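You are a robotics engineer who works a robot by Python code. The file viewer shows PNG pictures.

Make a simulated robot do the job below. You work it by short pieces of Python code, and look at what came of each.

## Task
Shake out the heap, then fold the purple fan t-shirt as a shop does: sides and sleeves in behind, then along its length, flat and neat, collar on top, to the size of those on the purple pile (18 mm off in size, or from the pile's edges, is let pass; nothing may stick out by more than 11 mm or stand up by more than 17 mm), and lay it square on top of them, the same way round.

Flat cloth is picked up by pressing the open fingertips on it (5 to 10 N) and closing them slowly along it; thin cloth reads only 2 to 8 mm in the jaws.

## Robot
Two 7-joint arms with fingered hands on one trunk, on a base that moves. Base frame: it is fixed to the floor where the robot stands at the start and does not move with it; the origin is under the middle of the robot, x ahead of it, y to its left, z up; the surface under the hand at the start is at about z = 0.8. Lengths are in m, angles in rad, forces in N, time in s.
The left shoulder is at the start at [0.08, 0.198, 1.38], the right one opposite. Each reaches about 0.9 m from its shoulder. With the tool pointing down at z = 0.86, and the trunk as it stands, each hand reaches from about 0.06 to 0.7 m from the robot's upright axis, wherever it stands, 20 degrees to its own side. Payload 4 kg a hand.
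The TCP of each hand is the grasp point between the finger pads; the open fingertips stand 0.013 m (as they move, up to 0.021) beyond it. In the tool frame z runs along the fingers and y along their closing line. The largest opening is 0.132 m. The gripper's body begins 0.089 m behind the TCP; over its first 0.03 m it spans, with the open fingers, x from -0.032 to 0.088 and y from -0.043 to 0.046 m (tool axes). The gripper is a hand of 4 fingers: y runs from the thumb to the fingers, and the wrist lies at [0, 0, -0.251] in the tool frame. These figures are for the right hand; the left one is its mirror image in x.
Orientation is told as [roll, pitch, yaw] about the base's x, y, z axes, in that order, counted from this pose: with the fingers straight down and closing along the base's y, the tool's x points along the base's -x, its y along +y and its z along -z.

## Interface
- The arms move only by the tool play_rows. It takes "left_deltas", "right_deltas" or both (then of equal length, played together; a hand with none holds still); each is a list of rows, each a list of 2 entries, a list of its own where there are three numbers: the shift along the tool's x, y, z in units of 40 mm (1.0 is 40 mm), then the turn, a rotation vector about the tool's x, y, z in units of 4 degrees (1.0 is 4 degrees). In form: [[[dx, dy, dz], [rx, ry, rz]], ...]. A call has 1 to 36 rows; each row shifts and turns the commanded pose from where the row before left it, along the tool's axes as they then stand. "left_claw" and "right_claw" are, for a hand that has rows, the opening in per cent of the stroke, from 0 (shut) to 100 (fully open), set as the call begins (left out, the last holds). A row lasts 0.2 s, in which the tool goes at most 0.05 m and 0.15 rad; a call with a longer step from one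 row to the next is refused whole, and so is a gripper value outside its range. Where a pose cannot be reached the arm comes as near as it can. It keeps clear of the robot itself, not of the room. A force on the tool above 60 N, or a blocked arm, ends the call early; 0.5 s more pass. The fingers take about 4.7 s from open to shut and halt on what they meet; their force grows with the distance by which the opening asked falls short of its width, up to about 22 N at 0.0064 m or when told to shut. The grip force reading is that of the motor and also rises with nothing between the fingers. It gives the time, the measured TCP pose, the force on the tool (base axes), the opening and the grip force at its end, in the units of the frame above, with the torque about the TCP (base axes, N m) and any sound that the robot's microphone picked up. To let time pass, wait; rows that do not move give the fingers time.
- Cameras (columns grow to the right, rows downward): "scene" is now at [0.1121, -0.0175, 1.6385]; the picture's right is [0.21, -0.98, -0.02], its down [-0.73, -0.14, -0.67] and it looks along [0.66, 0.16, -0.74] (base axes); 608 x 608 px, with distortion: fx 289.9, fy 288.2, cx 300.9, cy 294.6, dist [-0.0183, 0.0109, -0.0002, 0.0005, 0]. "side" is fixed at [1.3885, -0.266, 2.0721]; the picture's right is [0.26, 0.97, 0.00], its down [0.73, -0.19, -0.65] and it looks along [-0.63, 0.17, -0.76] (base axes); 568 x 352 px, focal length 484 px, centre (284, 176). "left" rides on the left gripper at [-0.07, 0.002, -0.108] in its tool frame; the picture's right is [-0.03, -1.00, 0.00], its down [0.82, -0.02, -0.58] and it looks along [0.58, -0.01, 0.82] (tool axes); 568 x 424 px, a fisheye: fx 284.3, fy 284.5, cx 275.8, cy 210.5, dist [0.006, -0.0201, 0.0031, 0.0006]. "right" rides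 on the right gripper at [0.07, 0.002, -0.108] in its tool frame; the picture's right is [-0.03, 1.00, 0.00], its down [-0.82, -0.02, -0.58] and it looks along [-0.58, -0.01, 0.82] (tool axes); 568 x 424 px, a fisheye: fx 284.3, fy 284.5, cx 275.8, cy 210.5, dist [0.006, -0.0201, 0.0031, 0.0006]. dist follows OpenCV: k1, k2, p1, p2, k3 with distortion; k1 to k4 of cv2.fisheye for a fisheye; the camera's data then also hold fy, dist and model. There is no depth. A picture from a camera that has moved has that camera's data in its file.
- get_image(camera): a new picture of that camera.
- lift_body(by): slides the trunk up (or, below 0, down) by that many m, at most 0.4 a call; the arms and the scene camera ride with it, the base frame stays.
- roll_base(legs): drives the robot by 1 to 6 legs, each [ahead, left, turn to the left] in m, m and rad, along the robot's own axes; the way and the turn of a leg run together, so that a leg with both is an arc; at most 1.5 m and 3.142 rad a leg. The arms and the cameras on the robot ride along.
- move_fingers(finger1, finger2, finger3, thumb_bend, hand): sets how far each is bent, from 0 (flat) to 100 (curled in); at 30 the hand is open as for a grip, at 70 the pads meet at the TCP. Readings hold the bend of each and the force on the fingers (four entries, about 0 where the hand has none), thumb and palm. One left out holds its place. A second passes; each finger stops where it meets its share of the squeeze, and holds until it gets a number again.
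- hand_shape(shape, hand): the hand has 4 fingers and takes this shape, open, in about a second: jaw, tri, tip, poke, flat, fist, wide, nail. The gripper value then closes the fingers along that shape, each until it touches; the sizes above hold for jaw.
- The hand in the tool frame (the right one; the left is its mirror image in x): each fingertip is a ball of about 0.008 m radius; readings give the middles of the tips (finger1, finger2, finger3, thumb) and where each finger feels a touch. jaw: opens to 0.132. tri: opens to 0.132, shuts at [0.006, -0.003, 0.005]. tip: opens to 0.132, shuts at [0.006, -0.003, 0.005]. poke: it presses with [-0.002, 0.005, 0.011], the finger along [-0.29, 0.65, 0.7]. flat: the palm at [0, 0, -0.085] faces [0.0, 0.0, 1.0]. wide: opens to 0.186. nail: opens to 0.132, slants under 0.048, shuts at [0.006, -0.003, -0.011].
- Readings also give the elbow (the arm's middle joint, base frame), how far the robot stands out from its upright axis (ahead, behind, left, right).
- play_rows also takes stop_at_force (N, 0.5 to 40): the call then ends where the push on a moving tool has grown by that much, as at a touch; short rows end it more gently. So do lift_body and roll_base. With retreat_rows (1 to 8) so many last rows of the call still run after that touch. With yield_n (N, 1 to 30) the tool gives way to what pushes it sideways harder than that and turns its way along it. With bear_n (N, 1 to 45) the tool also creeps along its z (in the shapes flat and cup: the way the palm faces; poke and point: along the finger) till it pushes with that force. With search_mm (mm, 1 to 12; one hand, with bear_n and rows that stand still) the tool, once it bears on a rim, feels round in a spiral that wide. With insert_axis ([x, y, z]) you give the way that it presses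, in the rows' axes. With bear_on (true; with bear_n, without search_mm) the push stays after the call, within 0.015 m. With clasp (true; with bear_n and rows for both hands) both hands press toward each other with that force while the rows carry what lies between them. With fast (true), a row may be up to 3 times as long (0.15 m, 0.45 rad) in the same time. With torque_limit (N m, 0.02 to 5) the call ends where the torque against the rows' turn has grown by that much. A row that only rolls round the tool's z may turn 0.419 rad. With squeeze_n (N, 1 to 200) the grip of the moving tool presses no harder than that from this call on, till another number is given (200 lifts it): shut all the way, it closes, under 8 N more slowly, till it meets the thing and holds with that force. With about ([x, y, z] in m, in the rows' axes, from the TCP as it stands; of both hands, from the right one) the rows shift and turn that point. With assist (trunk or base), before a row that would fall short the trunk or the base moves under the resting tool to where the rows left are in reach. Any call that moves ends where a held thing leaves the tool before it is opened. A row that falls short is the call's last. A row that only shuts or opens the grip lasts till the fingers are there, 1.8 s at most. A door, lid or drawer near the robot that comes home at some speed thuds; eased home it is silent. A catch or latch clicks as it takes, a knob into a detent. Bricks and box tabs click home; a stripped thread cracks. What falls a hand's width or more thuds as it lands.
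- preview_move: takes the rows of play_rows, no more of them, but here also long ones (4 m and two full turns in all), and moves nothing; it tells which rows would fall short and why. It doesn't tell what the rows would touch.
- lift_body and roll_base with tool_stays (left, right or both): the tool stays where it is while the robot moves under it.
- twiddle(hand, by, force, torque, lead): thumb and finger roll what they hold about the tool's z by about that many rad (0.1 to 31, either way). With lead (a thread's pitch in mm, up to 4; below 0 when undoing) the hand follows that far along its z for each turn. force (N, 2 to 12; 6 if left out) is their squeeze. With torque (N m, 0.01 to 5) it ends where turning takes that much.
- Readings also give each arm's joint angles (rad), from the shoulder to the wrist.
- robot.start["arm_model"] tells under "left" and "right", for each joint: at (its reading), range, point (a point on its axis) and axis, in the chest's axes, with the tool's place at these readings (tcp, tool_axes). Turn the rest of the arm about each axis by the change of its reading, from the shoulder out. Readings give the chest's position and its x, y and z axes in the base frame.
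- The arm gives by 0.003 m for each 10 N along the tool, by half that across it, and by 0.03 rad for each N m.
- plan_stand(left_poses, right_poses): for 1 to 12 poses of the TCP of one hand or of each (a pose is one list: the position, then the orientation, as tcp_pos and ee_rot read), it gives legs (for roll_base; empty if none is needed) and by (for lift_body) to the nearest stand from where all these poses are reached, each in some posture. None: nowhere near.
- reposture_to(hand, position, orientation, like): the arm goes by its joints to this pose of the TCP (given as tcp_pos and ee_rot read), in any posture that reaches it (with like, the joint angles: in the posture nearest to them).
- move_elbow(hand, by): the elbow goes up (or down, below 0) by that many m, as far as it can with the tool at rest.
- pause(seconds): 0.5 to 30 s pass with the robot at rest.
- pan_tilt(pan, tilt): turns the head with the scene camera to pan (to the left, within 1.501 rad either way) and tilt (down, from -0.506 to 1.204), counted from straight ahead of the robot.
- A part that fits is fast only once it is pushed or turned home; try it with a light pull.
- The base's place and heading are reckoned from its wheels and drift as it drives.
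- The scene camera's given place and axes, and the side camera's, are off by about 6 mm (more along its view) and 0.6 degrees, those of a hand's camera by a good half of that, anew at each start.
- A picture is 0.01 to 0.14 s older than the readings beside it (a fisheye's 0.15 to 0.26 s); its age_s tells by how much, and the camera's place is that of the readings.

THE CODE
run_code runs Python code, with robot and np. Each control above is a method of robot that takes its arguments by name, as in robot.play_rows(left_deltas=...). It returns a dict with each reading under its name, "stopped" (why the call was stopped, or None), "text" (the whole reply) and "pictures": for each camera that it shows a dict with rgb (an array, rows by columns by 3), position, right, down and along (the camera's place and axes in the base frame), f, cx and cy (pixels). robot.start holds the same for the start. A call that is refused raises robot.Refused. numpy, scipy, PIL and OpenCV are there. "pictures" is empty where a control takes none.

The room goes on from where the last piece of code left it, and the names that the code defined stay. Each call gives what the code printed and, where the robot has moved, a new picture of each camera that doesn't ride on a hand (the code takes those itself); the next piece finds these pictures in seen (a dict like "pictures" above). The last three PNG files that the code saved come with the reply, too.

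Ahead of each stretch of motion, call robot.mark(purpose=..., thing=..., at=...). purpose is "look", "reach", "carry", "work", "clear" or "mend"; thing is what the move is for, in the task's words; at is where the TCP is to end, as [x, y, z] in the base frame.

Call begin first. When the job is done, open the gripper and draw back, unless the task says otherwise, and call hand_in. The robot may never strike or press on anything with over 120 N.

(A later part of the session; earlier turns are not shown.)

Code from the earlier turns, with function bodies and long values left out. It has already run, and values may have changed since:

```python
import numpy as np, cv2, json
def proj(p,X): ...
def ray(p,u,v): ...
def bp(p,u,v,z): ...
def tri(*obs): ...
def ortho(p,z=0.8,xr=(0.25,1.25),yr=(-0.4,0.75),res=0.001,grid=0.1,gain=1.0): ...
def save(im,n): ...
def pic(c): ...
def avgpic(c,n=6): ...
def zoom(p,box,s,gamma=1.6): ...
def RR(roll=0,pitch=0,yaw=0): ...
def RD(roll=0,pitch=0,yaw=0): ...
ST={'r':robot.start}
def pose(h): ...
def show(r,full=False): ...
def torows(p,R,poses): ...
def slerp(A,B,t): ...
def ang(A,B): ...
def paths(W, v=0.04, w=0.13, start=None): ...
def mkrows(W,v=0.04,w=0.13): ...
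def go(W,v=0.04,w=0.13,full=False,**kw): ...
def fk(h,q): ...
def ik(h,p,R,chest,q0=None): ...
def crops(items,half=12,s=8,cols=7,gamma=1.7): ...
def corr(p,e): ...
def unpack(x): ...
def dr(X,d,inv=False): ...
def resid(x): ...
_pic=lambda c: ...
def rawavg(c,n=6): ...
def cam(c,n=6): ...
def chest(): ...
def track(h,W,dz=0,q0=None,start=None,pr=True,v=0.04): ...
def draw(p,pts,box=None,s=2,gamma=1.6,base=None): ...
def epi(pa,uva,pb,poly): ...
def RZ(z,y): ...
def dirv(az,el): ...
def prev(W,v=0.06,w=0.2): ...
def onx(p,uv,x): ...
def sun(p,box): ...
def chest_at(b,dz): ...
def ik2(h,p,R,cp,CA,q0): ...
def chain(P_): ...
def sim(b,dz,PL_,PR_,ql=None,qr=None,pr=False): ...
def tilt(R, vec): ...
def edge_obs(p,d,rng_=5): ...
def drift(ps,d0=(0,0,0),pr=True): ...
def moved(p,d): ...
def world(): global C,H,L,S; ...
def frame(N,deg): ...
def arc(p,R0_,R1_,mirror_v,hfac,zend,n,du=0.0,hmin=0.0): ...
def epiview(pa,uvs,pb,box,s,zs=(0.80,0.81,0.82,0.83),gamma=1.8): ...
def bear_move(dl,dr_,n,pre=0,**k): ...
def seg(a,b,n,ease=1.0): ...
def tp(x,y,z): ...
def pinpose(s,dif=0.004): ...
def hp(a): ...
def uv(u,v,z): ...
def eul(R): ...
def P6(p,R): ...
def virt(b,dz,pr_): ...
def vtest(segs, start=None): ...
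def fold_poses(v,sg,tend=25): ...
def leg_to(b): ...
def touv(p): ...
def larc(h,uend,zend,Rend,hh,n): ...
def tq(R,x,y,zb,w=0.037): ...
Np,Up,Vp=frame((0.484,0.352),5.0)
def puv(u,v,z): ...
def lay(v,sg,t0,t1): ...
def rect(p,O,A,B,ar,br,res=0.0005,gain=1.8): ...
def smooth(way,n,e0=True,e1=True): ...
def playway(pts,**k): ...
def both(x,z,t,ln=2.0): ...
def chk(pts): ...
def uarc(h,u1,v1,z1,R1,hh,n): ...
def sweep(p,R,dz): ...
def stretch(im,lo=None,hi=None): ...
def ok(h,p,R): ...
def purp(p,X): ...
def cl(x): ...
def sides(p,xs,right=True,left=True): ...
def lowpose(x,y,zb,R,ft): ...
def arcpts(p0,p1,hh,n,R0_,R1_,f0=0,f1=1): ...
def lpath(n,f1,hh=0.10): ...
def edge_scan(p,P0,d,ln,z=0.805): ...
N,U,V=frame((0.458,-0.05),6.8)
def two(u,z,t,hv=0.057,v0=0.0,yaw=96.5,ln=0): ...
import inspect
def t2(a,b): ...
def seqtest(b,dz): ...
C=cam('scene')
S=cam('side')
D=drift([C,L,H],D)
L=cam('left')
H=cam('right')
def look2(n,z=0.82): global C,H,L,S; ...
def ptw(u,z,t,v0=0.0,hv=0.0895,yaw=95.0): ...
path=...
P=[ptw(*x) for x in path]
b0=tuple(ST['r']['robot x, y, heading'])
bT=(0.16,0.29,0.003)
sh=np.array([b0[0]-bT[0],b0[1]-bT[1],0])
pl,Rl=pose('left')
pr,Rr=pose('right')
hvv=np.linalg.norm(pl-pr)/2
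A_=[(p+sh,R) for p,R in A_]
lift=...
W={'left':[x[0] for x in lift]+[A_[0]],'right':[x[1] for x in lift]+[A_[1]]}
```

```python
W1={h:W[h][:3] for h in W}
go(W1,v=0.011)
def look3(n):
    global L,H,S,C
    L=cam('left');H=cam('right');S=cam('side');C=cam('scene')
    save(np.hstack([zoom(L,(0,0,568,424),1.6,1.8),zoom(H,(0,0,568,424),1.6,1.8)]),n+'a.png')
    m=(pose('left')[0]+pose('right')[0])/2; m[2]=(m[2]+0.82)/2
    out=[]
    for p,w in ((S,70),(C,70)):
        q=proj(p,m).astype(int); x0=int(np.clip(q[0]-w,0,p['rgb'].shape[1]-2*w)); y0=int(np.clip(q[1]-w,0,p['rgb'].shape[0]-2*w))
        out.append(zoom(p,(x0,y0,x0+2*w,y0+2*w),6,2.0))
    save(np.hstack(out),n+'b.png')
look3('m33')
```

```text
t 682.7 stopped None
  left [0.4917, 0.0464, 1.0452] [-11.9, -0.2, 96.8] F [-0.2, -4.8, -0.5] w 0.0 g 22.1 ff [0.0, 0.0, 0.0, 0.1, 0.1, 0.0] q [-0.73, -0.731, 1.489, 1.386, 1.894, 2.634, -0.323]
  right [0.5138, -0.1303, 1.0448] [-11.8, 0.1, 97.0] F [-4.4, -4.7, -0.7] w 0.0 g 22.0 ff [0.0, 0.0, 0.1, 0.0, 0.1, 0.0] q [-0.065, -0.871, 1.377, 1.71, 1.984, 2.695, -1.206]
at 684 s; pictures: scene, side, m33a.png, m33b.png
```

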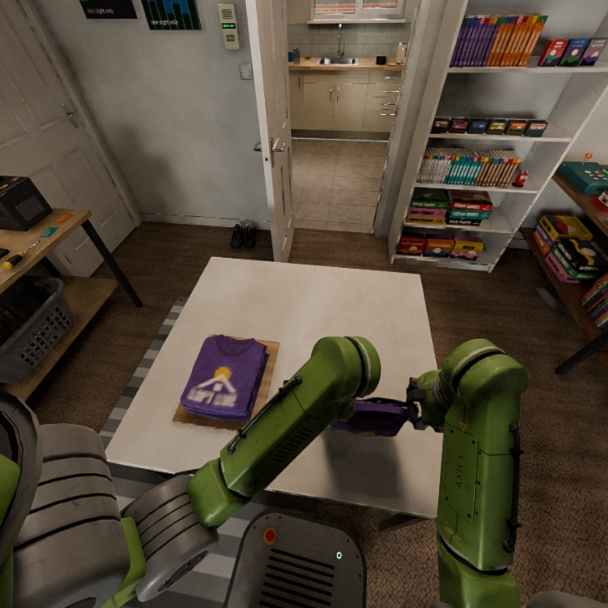

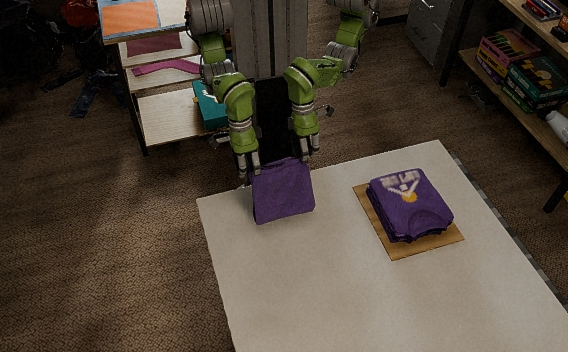

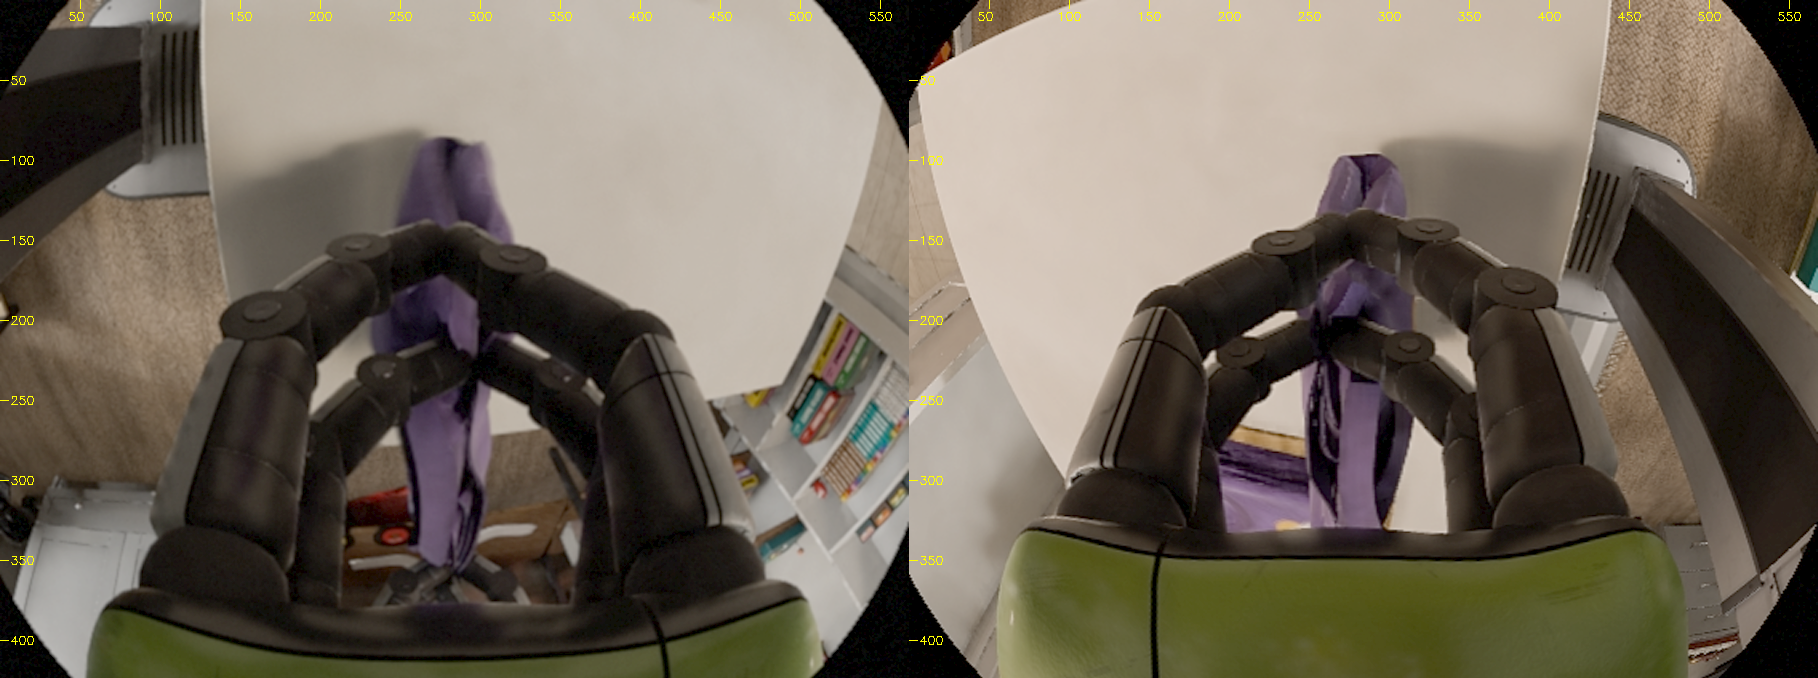

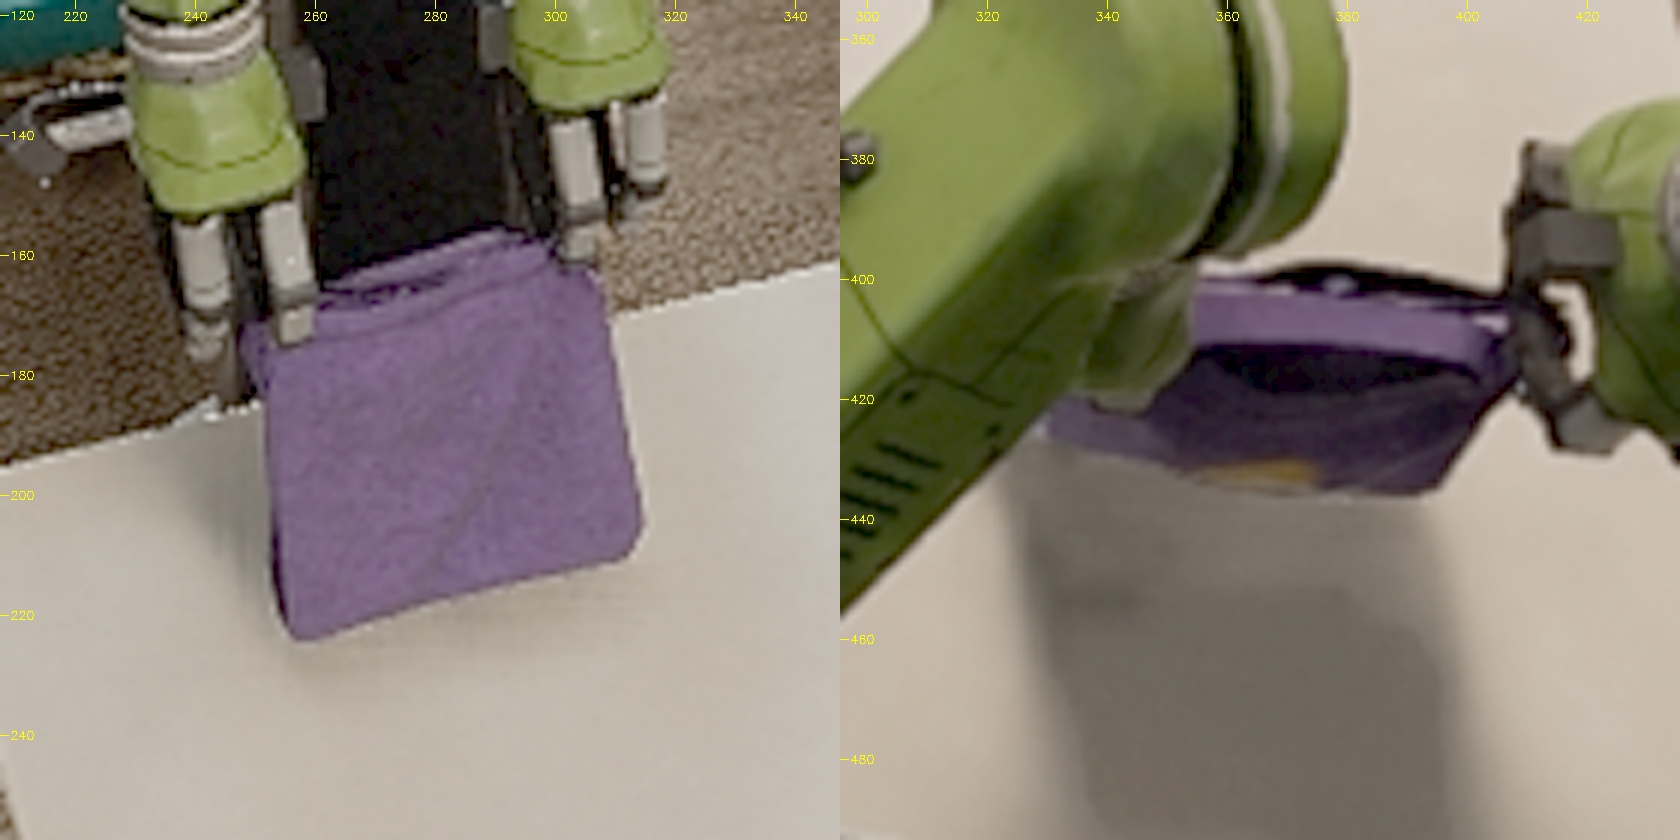

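```python
X1,e1=tri((L,283,87),(S,313,209)); X2,e2=tri((H,283,97),(S,256,223))
print(touv(X1),X1[2],e1);print(touv(X2),X2[2],e2)
# vertical plane views
m=(pose('left')[0]+pose('right')[0])/2;print(touv(m))
ims=[rect(S,uv(0.085,0,0),np.array([0,0,1.]),V,(0.79,1.07),(-0.14,0.14),res=0.0005,gain=2.0),
     rect(L,uv(0,0.10,0),np.array([0,0,1.]),U,(0.79,1.07),(-0.02,0.16),res=0.0005,gain=2.0),
     rect(H,uv(0,-0.088,0),np.array([0,0,1.]),U,(0.79,1.07),(-0.02,0.16),res=0.0005,gain=2.0)]
save(np.hstack(ims),'m34.png')
```

```text
(0.09331778975311673, 0.10216731973635455) 0.8391943000145798 [0.0017064801779409482, 0.001706480177941003]
(0.0778615332092205, -0.08382139347120693) 0.8400894164021222 [0.0011384635929198893, 0.001138463592919817]
(0.04538835843263487, 0.002694794758541705)
at 684 s; pictures: m34.png
```

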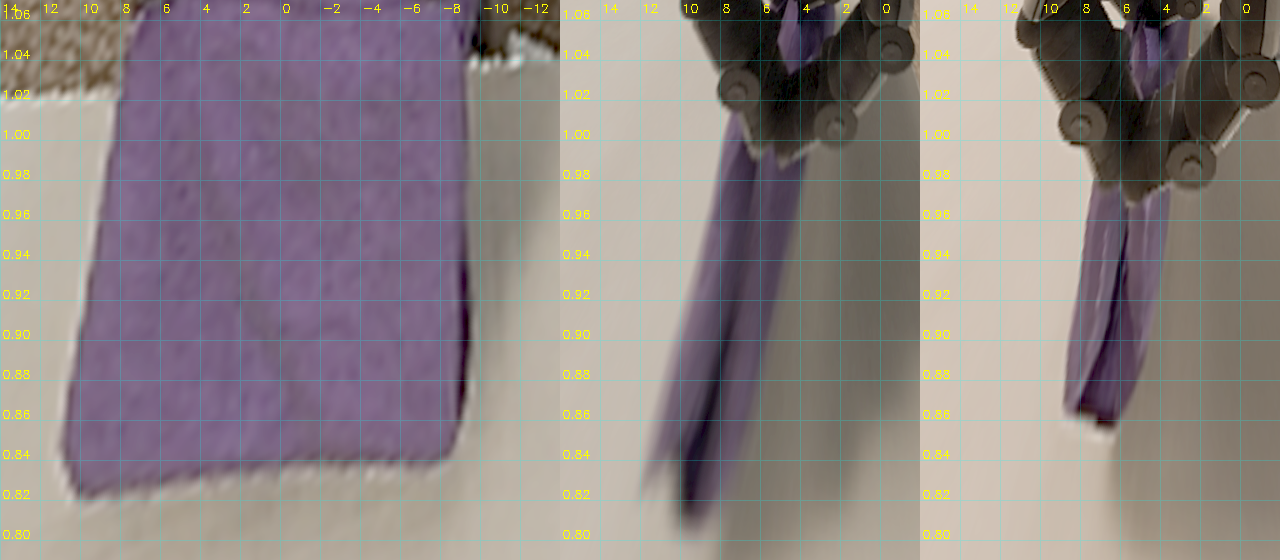

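```python
W2={h:W[h][3:] for h in W}
r=prev(W2,v=0.015)
if 'every row' in r['text']: go(W2,v=0.014)
look3('m35')
X=(pose('left')[0]+pose('right')[0])/2;print(X)
ims=[rect(S,X*[1,1,0]+Up*0.03,np.array([0,0,1.]),Vp,(0.79,1.07),(-0.14,0.14),res=0.0005,gain=2.0),
     rect(L,X*[1,1,0]+Vp*0.097,np.array([0,0,1.]),Up,(0.79,1.07),(-0.06,0.12),res=0.0005,gain=2.0),
     rect(H,X*[1,1,0]-Vp*0.088,np.array([0,0,1.]),Up,(0.79,1.07),(-0.06,0.12),res=0.0005,gain=2.0)]
save(np.hstack(ims),'m36.png')
```

```text
15 rows: ['every row is in reach']
t 688.1 stopped None
  left [0.4057, 0.2213, 1.0593] [-12.2, -0.3, 95.3] F [0.5, -4.5, -0.8] w 0.0 g 21.9 ff [0.0, 0.0, 0.0, 0.1, 0.1, 0.0] q [-0.192, -1.164, 1.166, 2.229, 1.916, 2.733, -0.925]
  right [0.4213, 0.0422, 1.0598] [-12.0, -0.2, 95.3] F [-6.7, -4.3, -0.6] w 0.0 g 20.9 ff [0.0, 0.0, 0.0, 0.0, 0.0, 0.0] q [-0.874, -0.962, 1.496, 1.67, 1.663, 2.864, -0.611]
[0.4135 0.1318 1.0595]
at 689 s; pictures: scene, side, m35a.png, m35b.png, m36.png
```

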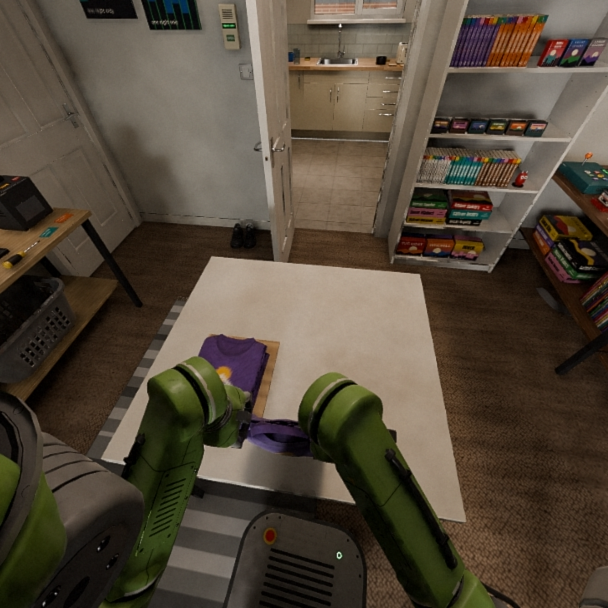

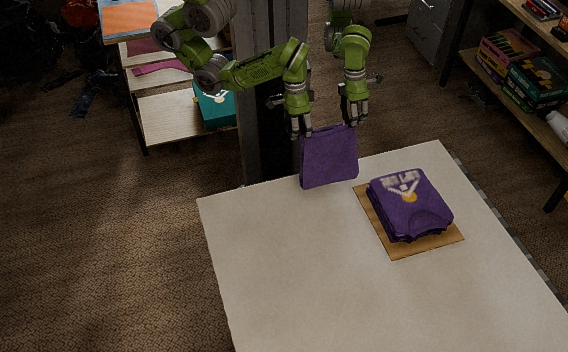

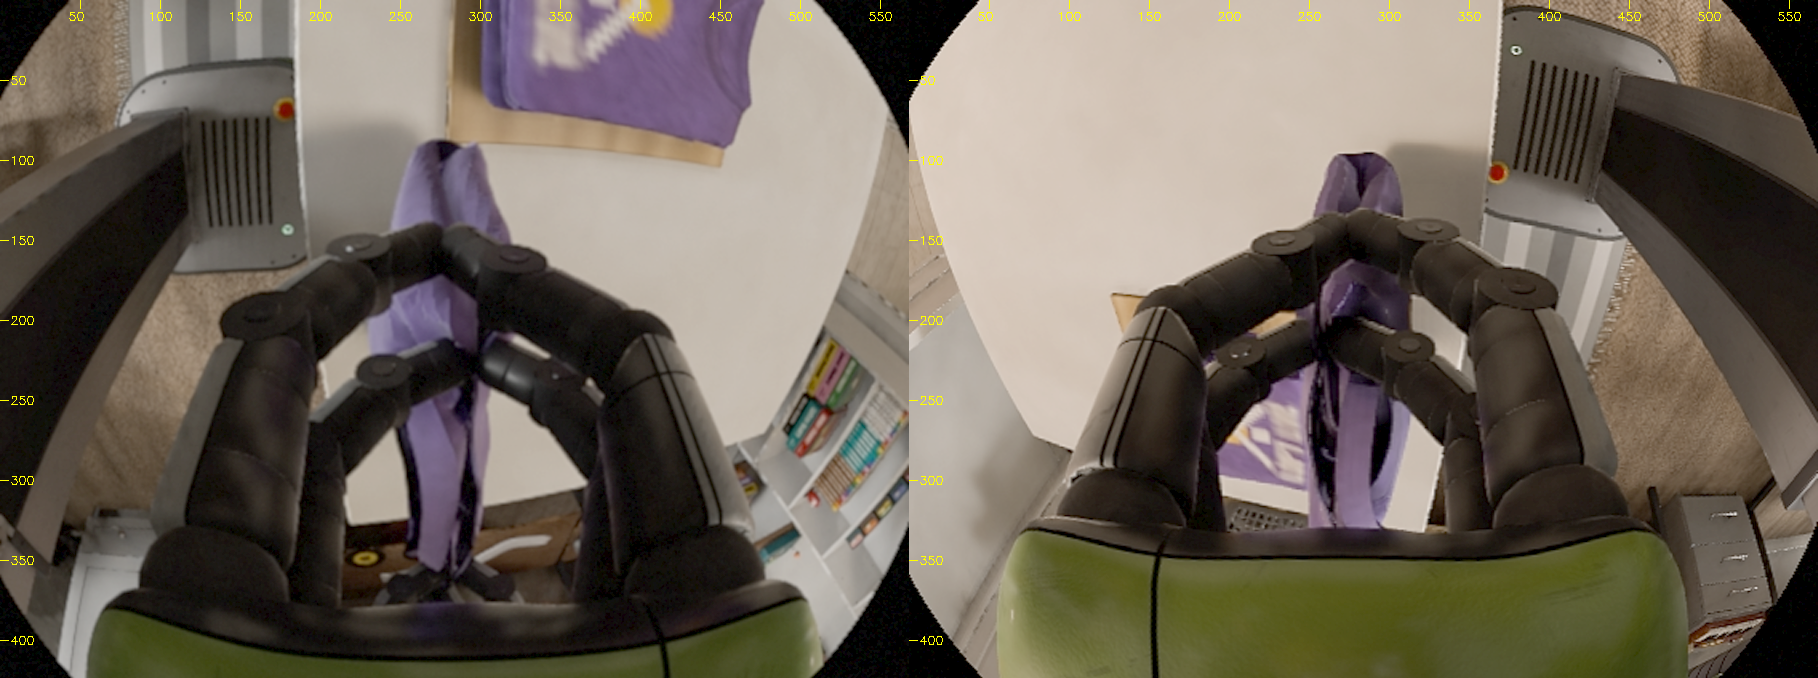

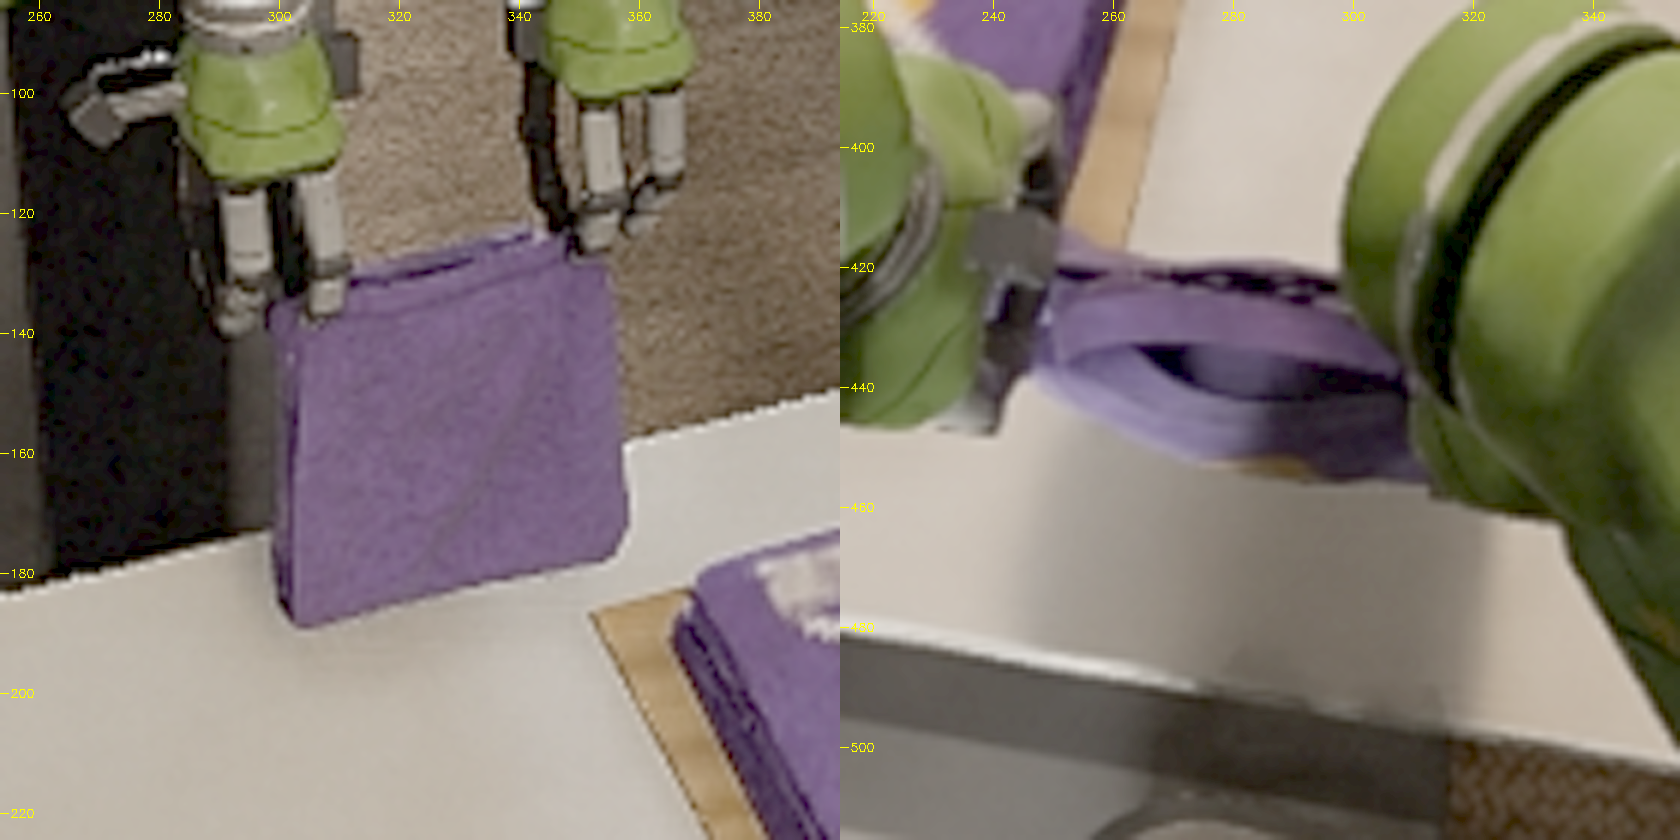

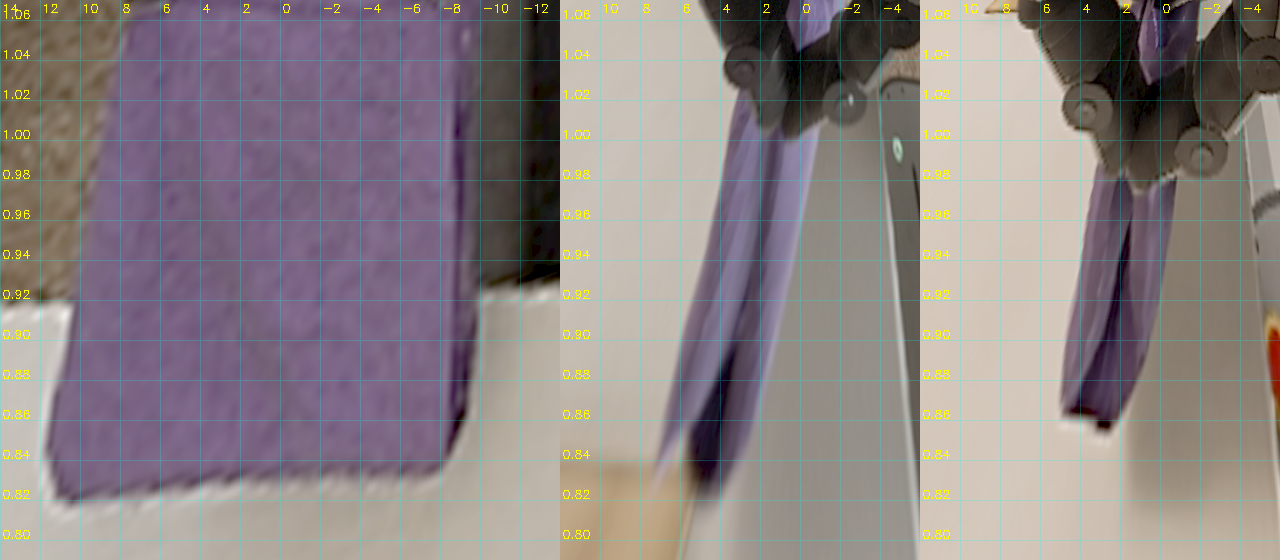

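```python
show(robot.roll_base(legs=[leg_to((0.105,0.288,0.003))]))
print(ST['r']['robot x, y, heading'])
look3('m37')
D=drift([C,L,H],D)
```

```text
t 690.8 stopped None
  left [0.3775, 0.4335, 1.06] [-12.0, 0.1, 95.3] F [-1.6, -2.6, 0.0] w 0.0 g 22.4 ff [0.0, 0.0, 0.0, 0.0, 0.0, 0.1] q [-0.353, -1.155, 1.203, 2.189, 1.813, 2.791, -0.85]
  right [0.3957, 0.2557, 1.0609] [-11.7, 0.1, 95.4] F [-4.2, -4.5, -0.8] w 0.0 g 21.7 ff [0.1, 0.0, 0.0, 0.0, 0.0, 0.1] q [-0.798, -0.995, 1.438, 1.772, 1.712, 2.841, -0.642]
[0.1047, 0.2788, 0.011]
n 258 d [ 0.0042 -0.0014  0.0128] pile shift [-0.0005  0.0062  0.    ] shirt shift [0.0041 0.0063 0.    ] med 0.29
at 692 s; pictures: scene, side, m37a.png, m37b.png
```

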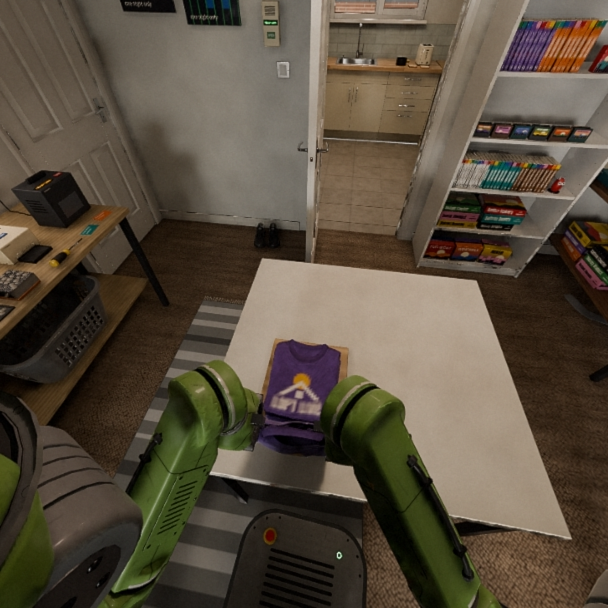

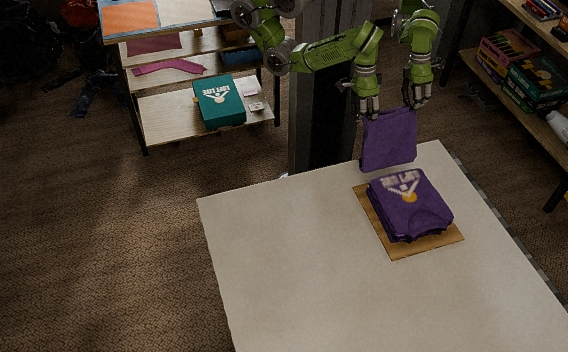

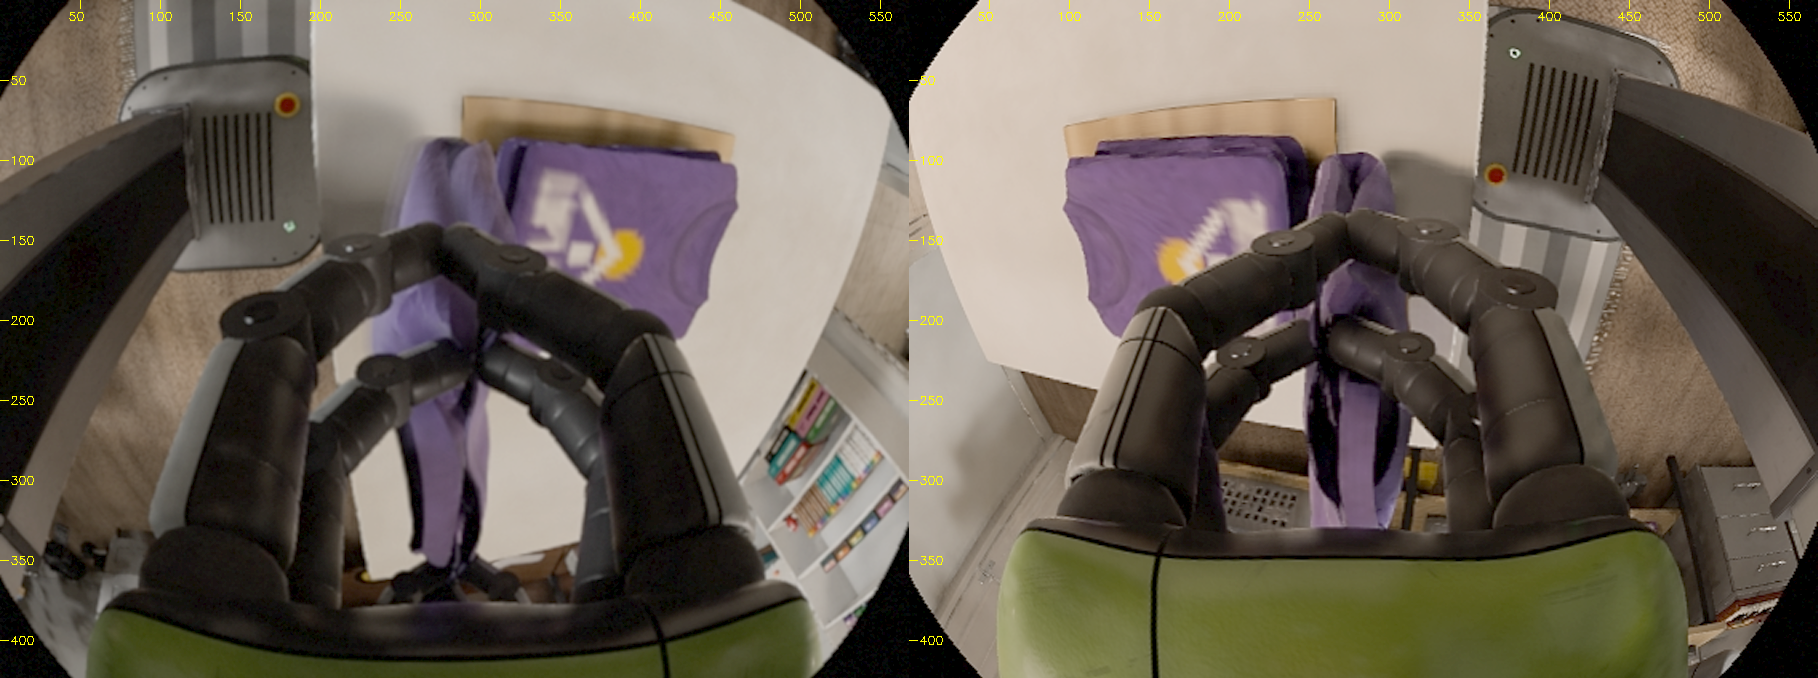

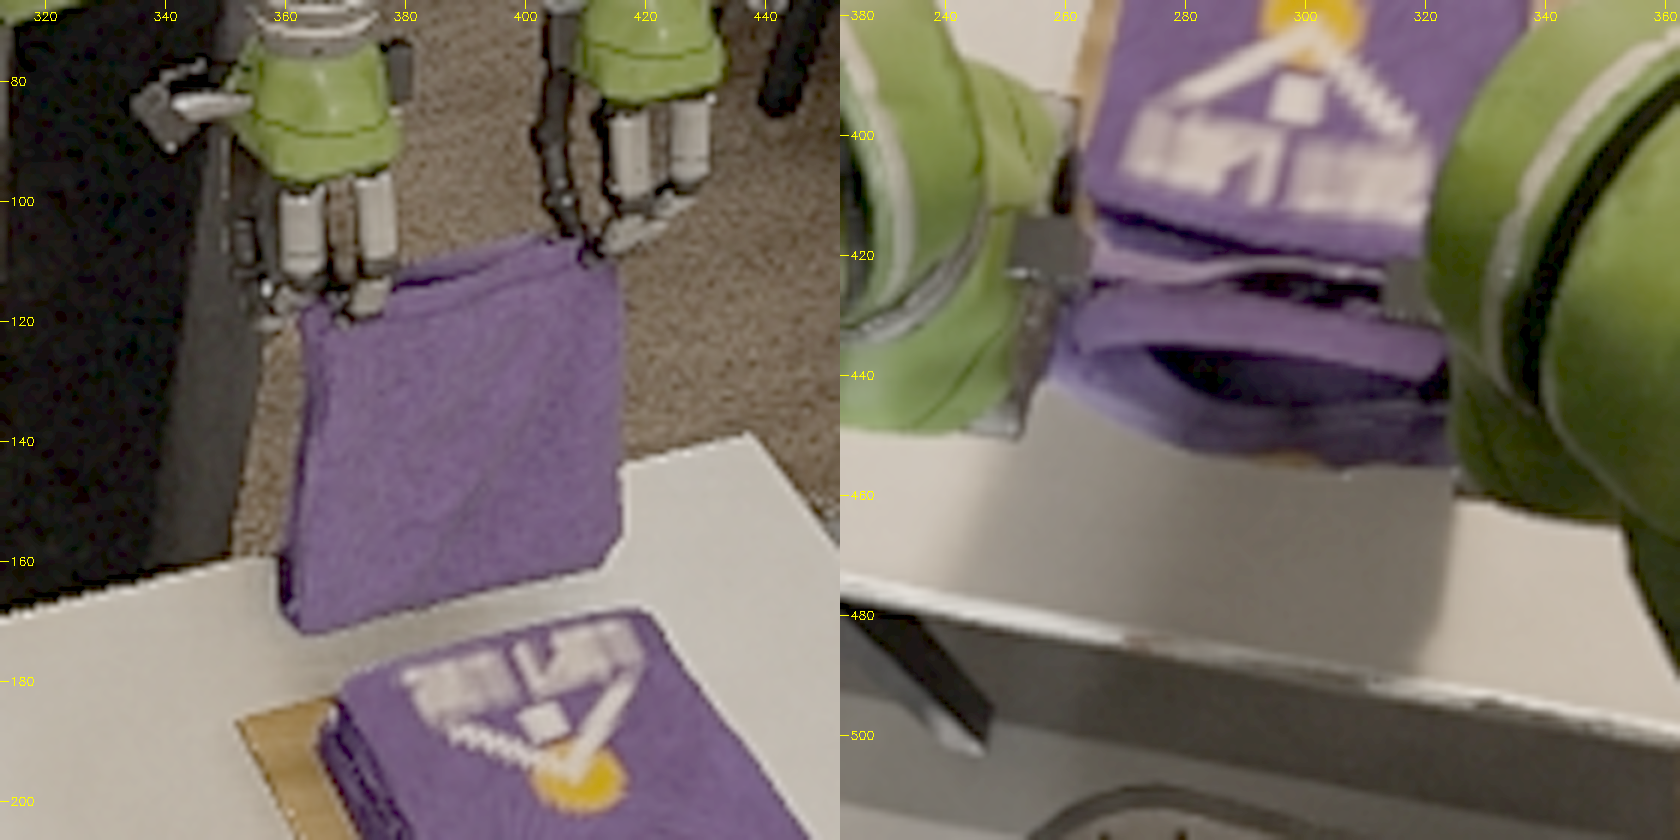

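```python
L=cam('left');H=cam('right');S=cam('side');C=cam('scene')
Sd=moved(S,D)
ims=[rect(p,puv(0,0,0.858),Up,Vp,(-0.11,0.29),(-0.14,0.14),res=0.0006,gain=2.0) for p in (C,Sd,L,H)]
save(np.hstack(ims),'m38.png')
def topuv(p): return float((np.array(p)-Np)@Up),float((np.array(p)-Np)@Vp)
for p in (C,Sd,L,H): print(topuv(p['position']),p['position'][2])
print(topuv(pose('left')[0]),topuv(pose('right')[0]))
save(np.hstack([zoom(L,(230,50,480,230),3.8,2.0),zoom(H,(80,50,330,230),3.8,2.0)]),'m39.png')
print('foot',bp(C,247,502,0.0))
Lp0,Hp0,Sp0,Cp0=L,H,Sd,C
```

```text
(-0.26653716713210857, -0.03452138704565643) 1.6403000346348806
(0.8573616900531846, -0.6788665350213301) 2.0727189572462557
(-0.12416511279008548, 0.15883177799349993) 1.163683347672226
(-0.12171491380129448, -0.16048020795269405) 1.1760576631671311
(-0.09899154231283674, 0.09047195449710287) (-0.0963570898681006, -0.08823769734161688)
foot [0.3387 0.5674 0.    ]
at 692 s; pictures: m38.png, m39.png
```

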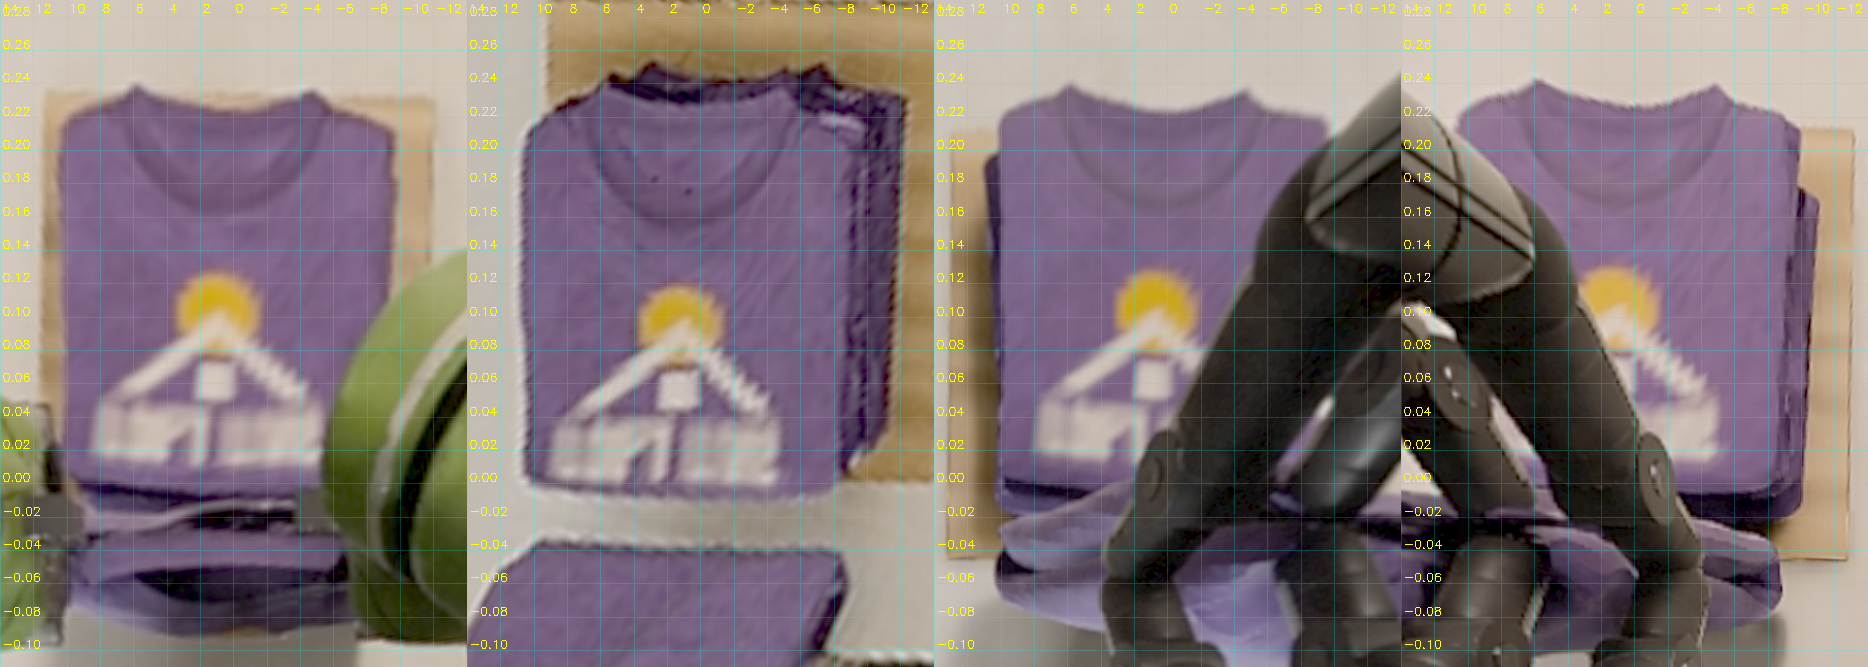

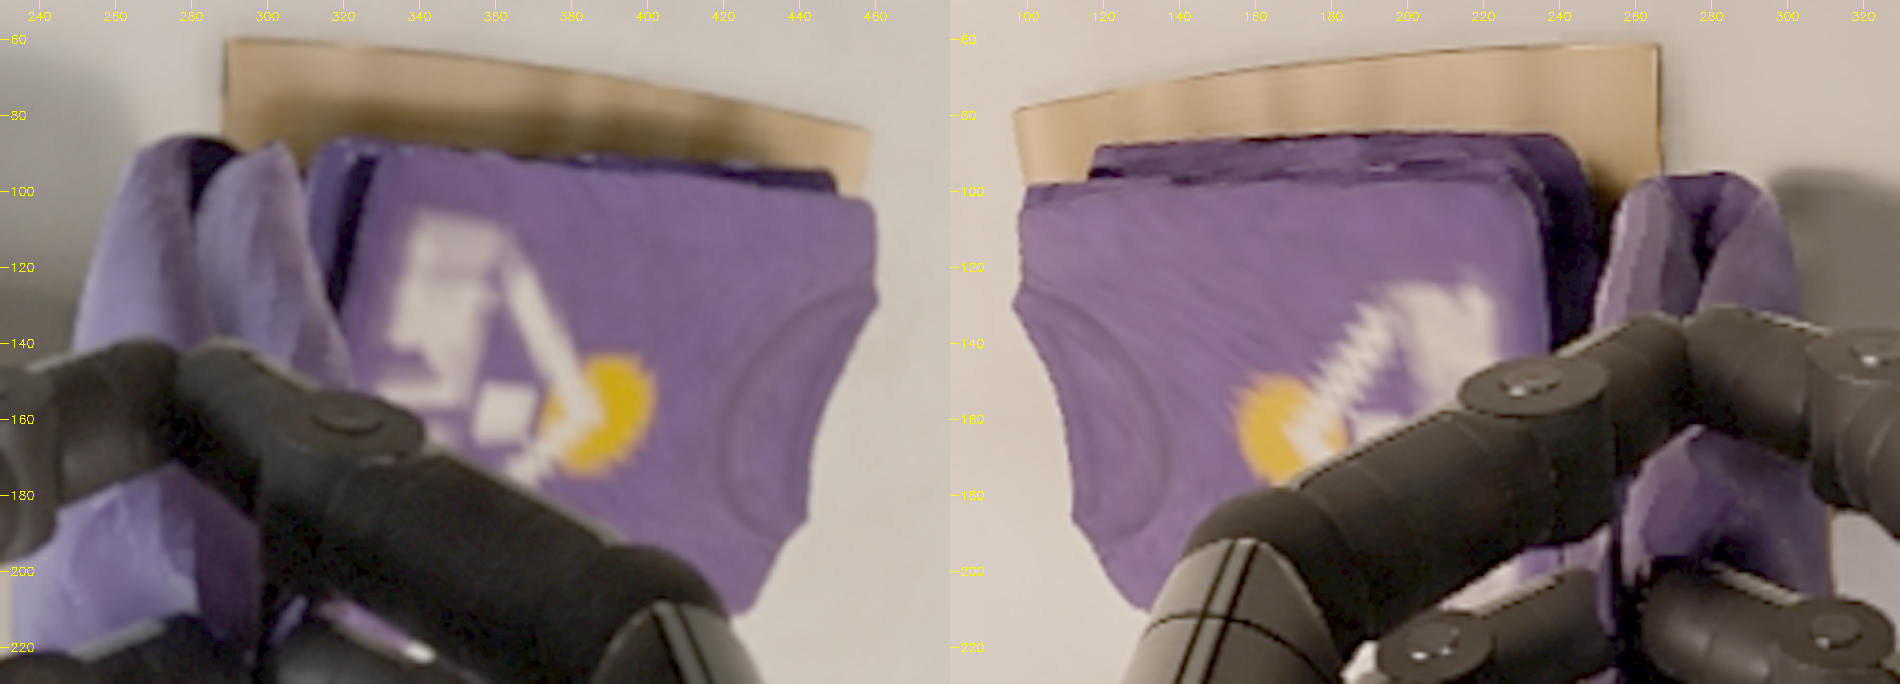

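```python
def ptw(u,z,t,v0=0.0005,hv=0.0894,yaw=95.3,ang=0.3):
    R=tilt(RD(0,0,yaw),Up[:2]*t); d=np.radians(ang)*hv
    return (puv(u-d,v0+hv,z),R),(puv(u+d,v0-hv,z),R)
path=[(-0.04,1.038,8),(-0.005,1.038,3),(0.04,1.028,-3),(0.085,1.0,-9),(0.13,0.958,-14),(0.17,0.915,-18),(0.197,0.893,-21),(0.25,0.89,-15),(0.26,0.95,-10)]
P=[ptw(*x) for x in path]
b0=tuple(ST['r']['robot x, y, heading'])
a=ptw(-0.097,1.038,10,v0=0.003)
bT=(0.162,0.2815,b0[2])
print(vtest([(b0,0,[a[0]],[a[1]]),(bT,0,[x[0] for x in P],[x[1] for x in P])]))
print(leg_to(bT))
```

```text
['left hand would fall short: row 4, 5 (row 4: joint 3, 6 at its end (1 is at the shoulder); short by 0.011 m and 0.035 rad; another posture of the arm reaches the last pose; with assist the robot looks for a pla']
[0.0573, 0.0021, 0.0]
at 692 s; pictures: scene, side
```

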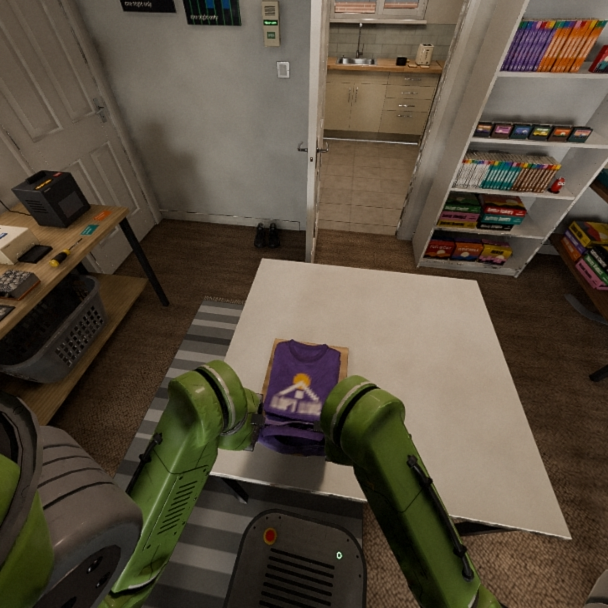

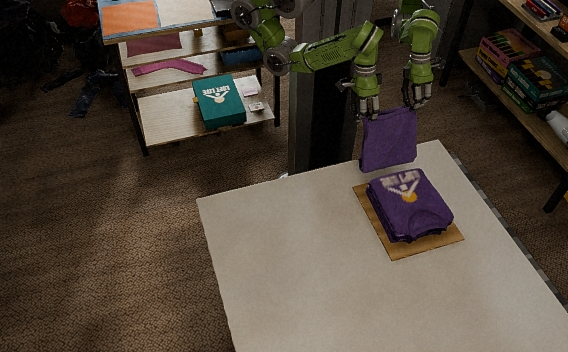

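```python
for tl in ([9,6,1,-4,-11,-17,-21],[9,5,0,-6,-13,-18,-22],[10,7,3,-2,-9,-16,-21]):
    path=[(u_,z_,t_) for (u_,z_),t_ in zip([(-0.04,1.038),(-0.005,1.038),(0.04,1.028),(0.085,1.0),(0.13,0.958),(0.17,0.915),(0.197,0.893)],tl)]+[(0.25,0.89,-15),(0.26,0.95,-10)]
    P=[ptw(*x) for x in path]
    print(tl,vtest([(b0,0,[a[0]],[a[1]]),(bT,0,[x[0] for x in P],[x[1] for x in P])]))
```

```text
[9, 6, 1, -4, -11, -17, -21] ['every row is in reach']
[9, 5, 0, -6, -13, -18, -22] ['every row is in reach']
[10, 7, 3, -2, -9, -16, -21] ['every row is in reach']
at 692 s; pictures: scene, side
```

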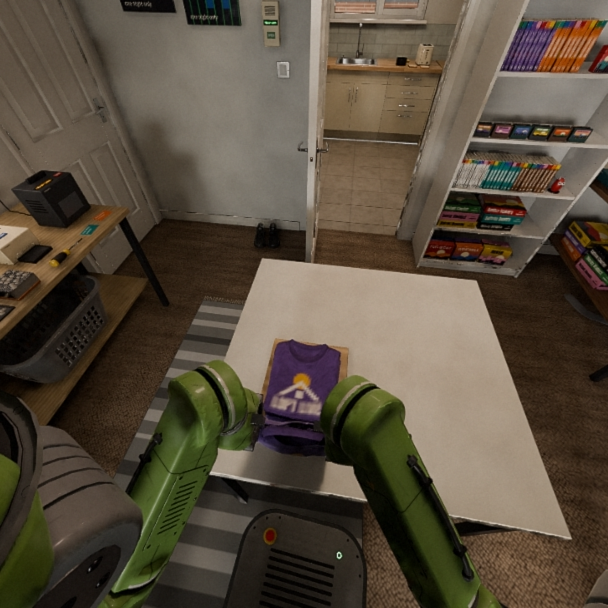

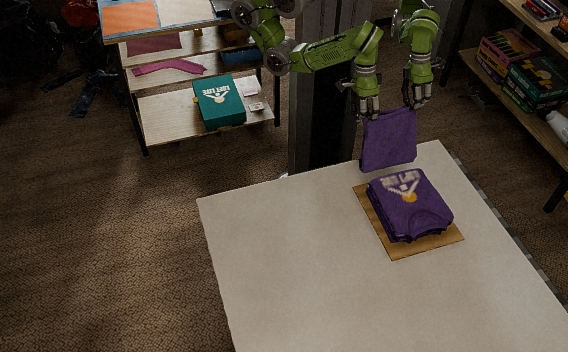

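```python
a=ptw(-0.097,1.038,9,v0=0.0048)
W={'left':[a[0]],'right':[a[1]]}
r=prev(W,v=0.008)
if 'every row' in r['text']:
    go(W,v=0.008)
    show(robot.roll_base(legs=[[0.057,0,0]]))
print(ST['r']['robot x, y, heading'],topuv(pose('left')[0]),topuv(pose('right')[0]))
def look4(n,z=0.858):
    global L,H,S,C,Sd
    L=cam('left');H=cam('right');S=cam('side');C=cam('scene');Sd=moved(S,D)
    save(np.hstack([zoom(L,(0,0,568,424),1.6,1.8),zoom(H,(0,0,568,424),1.6,1.8)]),n+'a.png')
    ims=[rect(p,puv(0,0,z),Up,Vp,(-0.08,0.29),(-0.14,0.14),res=0.0006,gain=2.0) for p in (C,Sd,L,H)]
    save(np.hstack(ims),n+'b.png')
look4('m40')
D=drift([C,L,H],D)
```

```text
3 rows: ['every row is in reach']
t 693.6 stopped None
  left [0.3782, 0.4344, 1.0376] [-9.2, -0.1, 95.3] F [-0.7, -2.6, 0.6] w 0.0 g 22.3 ff [0.1, 0.0, 0.1, 0.0, 0.0, 0.0] q [-0.314, -1.103, 1.15, 2.138, 1.855, 2.775, -0.859]
  right [0.3941, 0.2562, 1.037] [-9.0, 0.0, 95.4] F [-3.9, -4.5, -1.1] w 0.0 g 21.8 ff [0.0, 0.1, 0.1, 0.1, 0.1, 0.0] q [-0.775, -0.951, 1.375, 1.738, 1.808, 2.78, -0.585]
t 695.5 stopped None
  left [0.4398, 0.4353, 1.037] [-8.7, 0.0, 95.4] F [0.0, -3.3, 0.3] w 0.0 g 21.9 ff [0.0, 0.0, 0.0, 0.1, 0.1, 0.0] q [-0.309, -1.107, 1.164, 2.128, 1.854, 2.78, -0.866]
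  right [0.4554, 0.2573, 1.036] [-8.8, 0.0, 95.4] F [-4.2, -4.2, -0.5] w 0.0 g 22.2 ff [0.0, 0.1, 0.1, 0.0, 0.0, 0.0] q [-0.773, -0.951, 1.375, 1.737, 1.808, 2.78, -0.585]
[0.1663, 0.2798, 0.008] (-0.036771732284775184, 0.08683530218048893) (-0.036744817203627114, -0.0918469836667053)
n 229 d [ 0.0049 -0.0022  0.0142] pile shift [-0.0003  0.0062  0.    ] shirt shift [0.0048 0.0063 0.    ] med 0.24
at 696 s; pictures: scene, side, m40a.png, m40b.png
```

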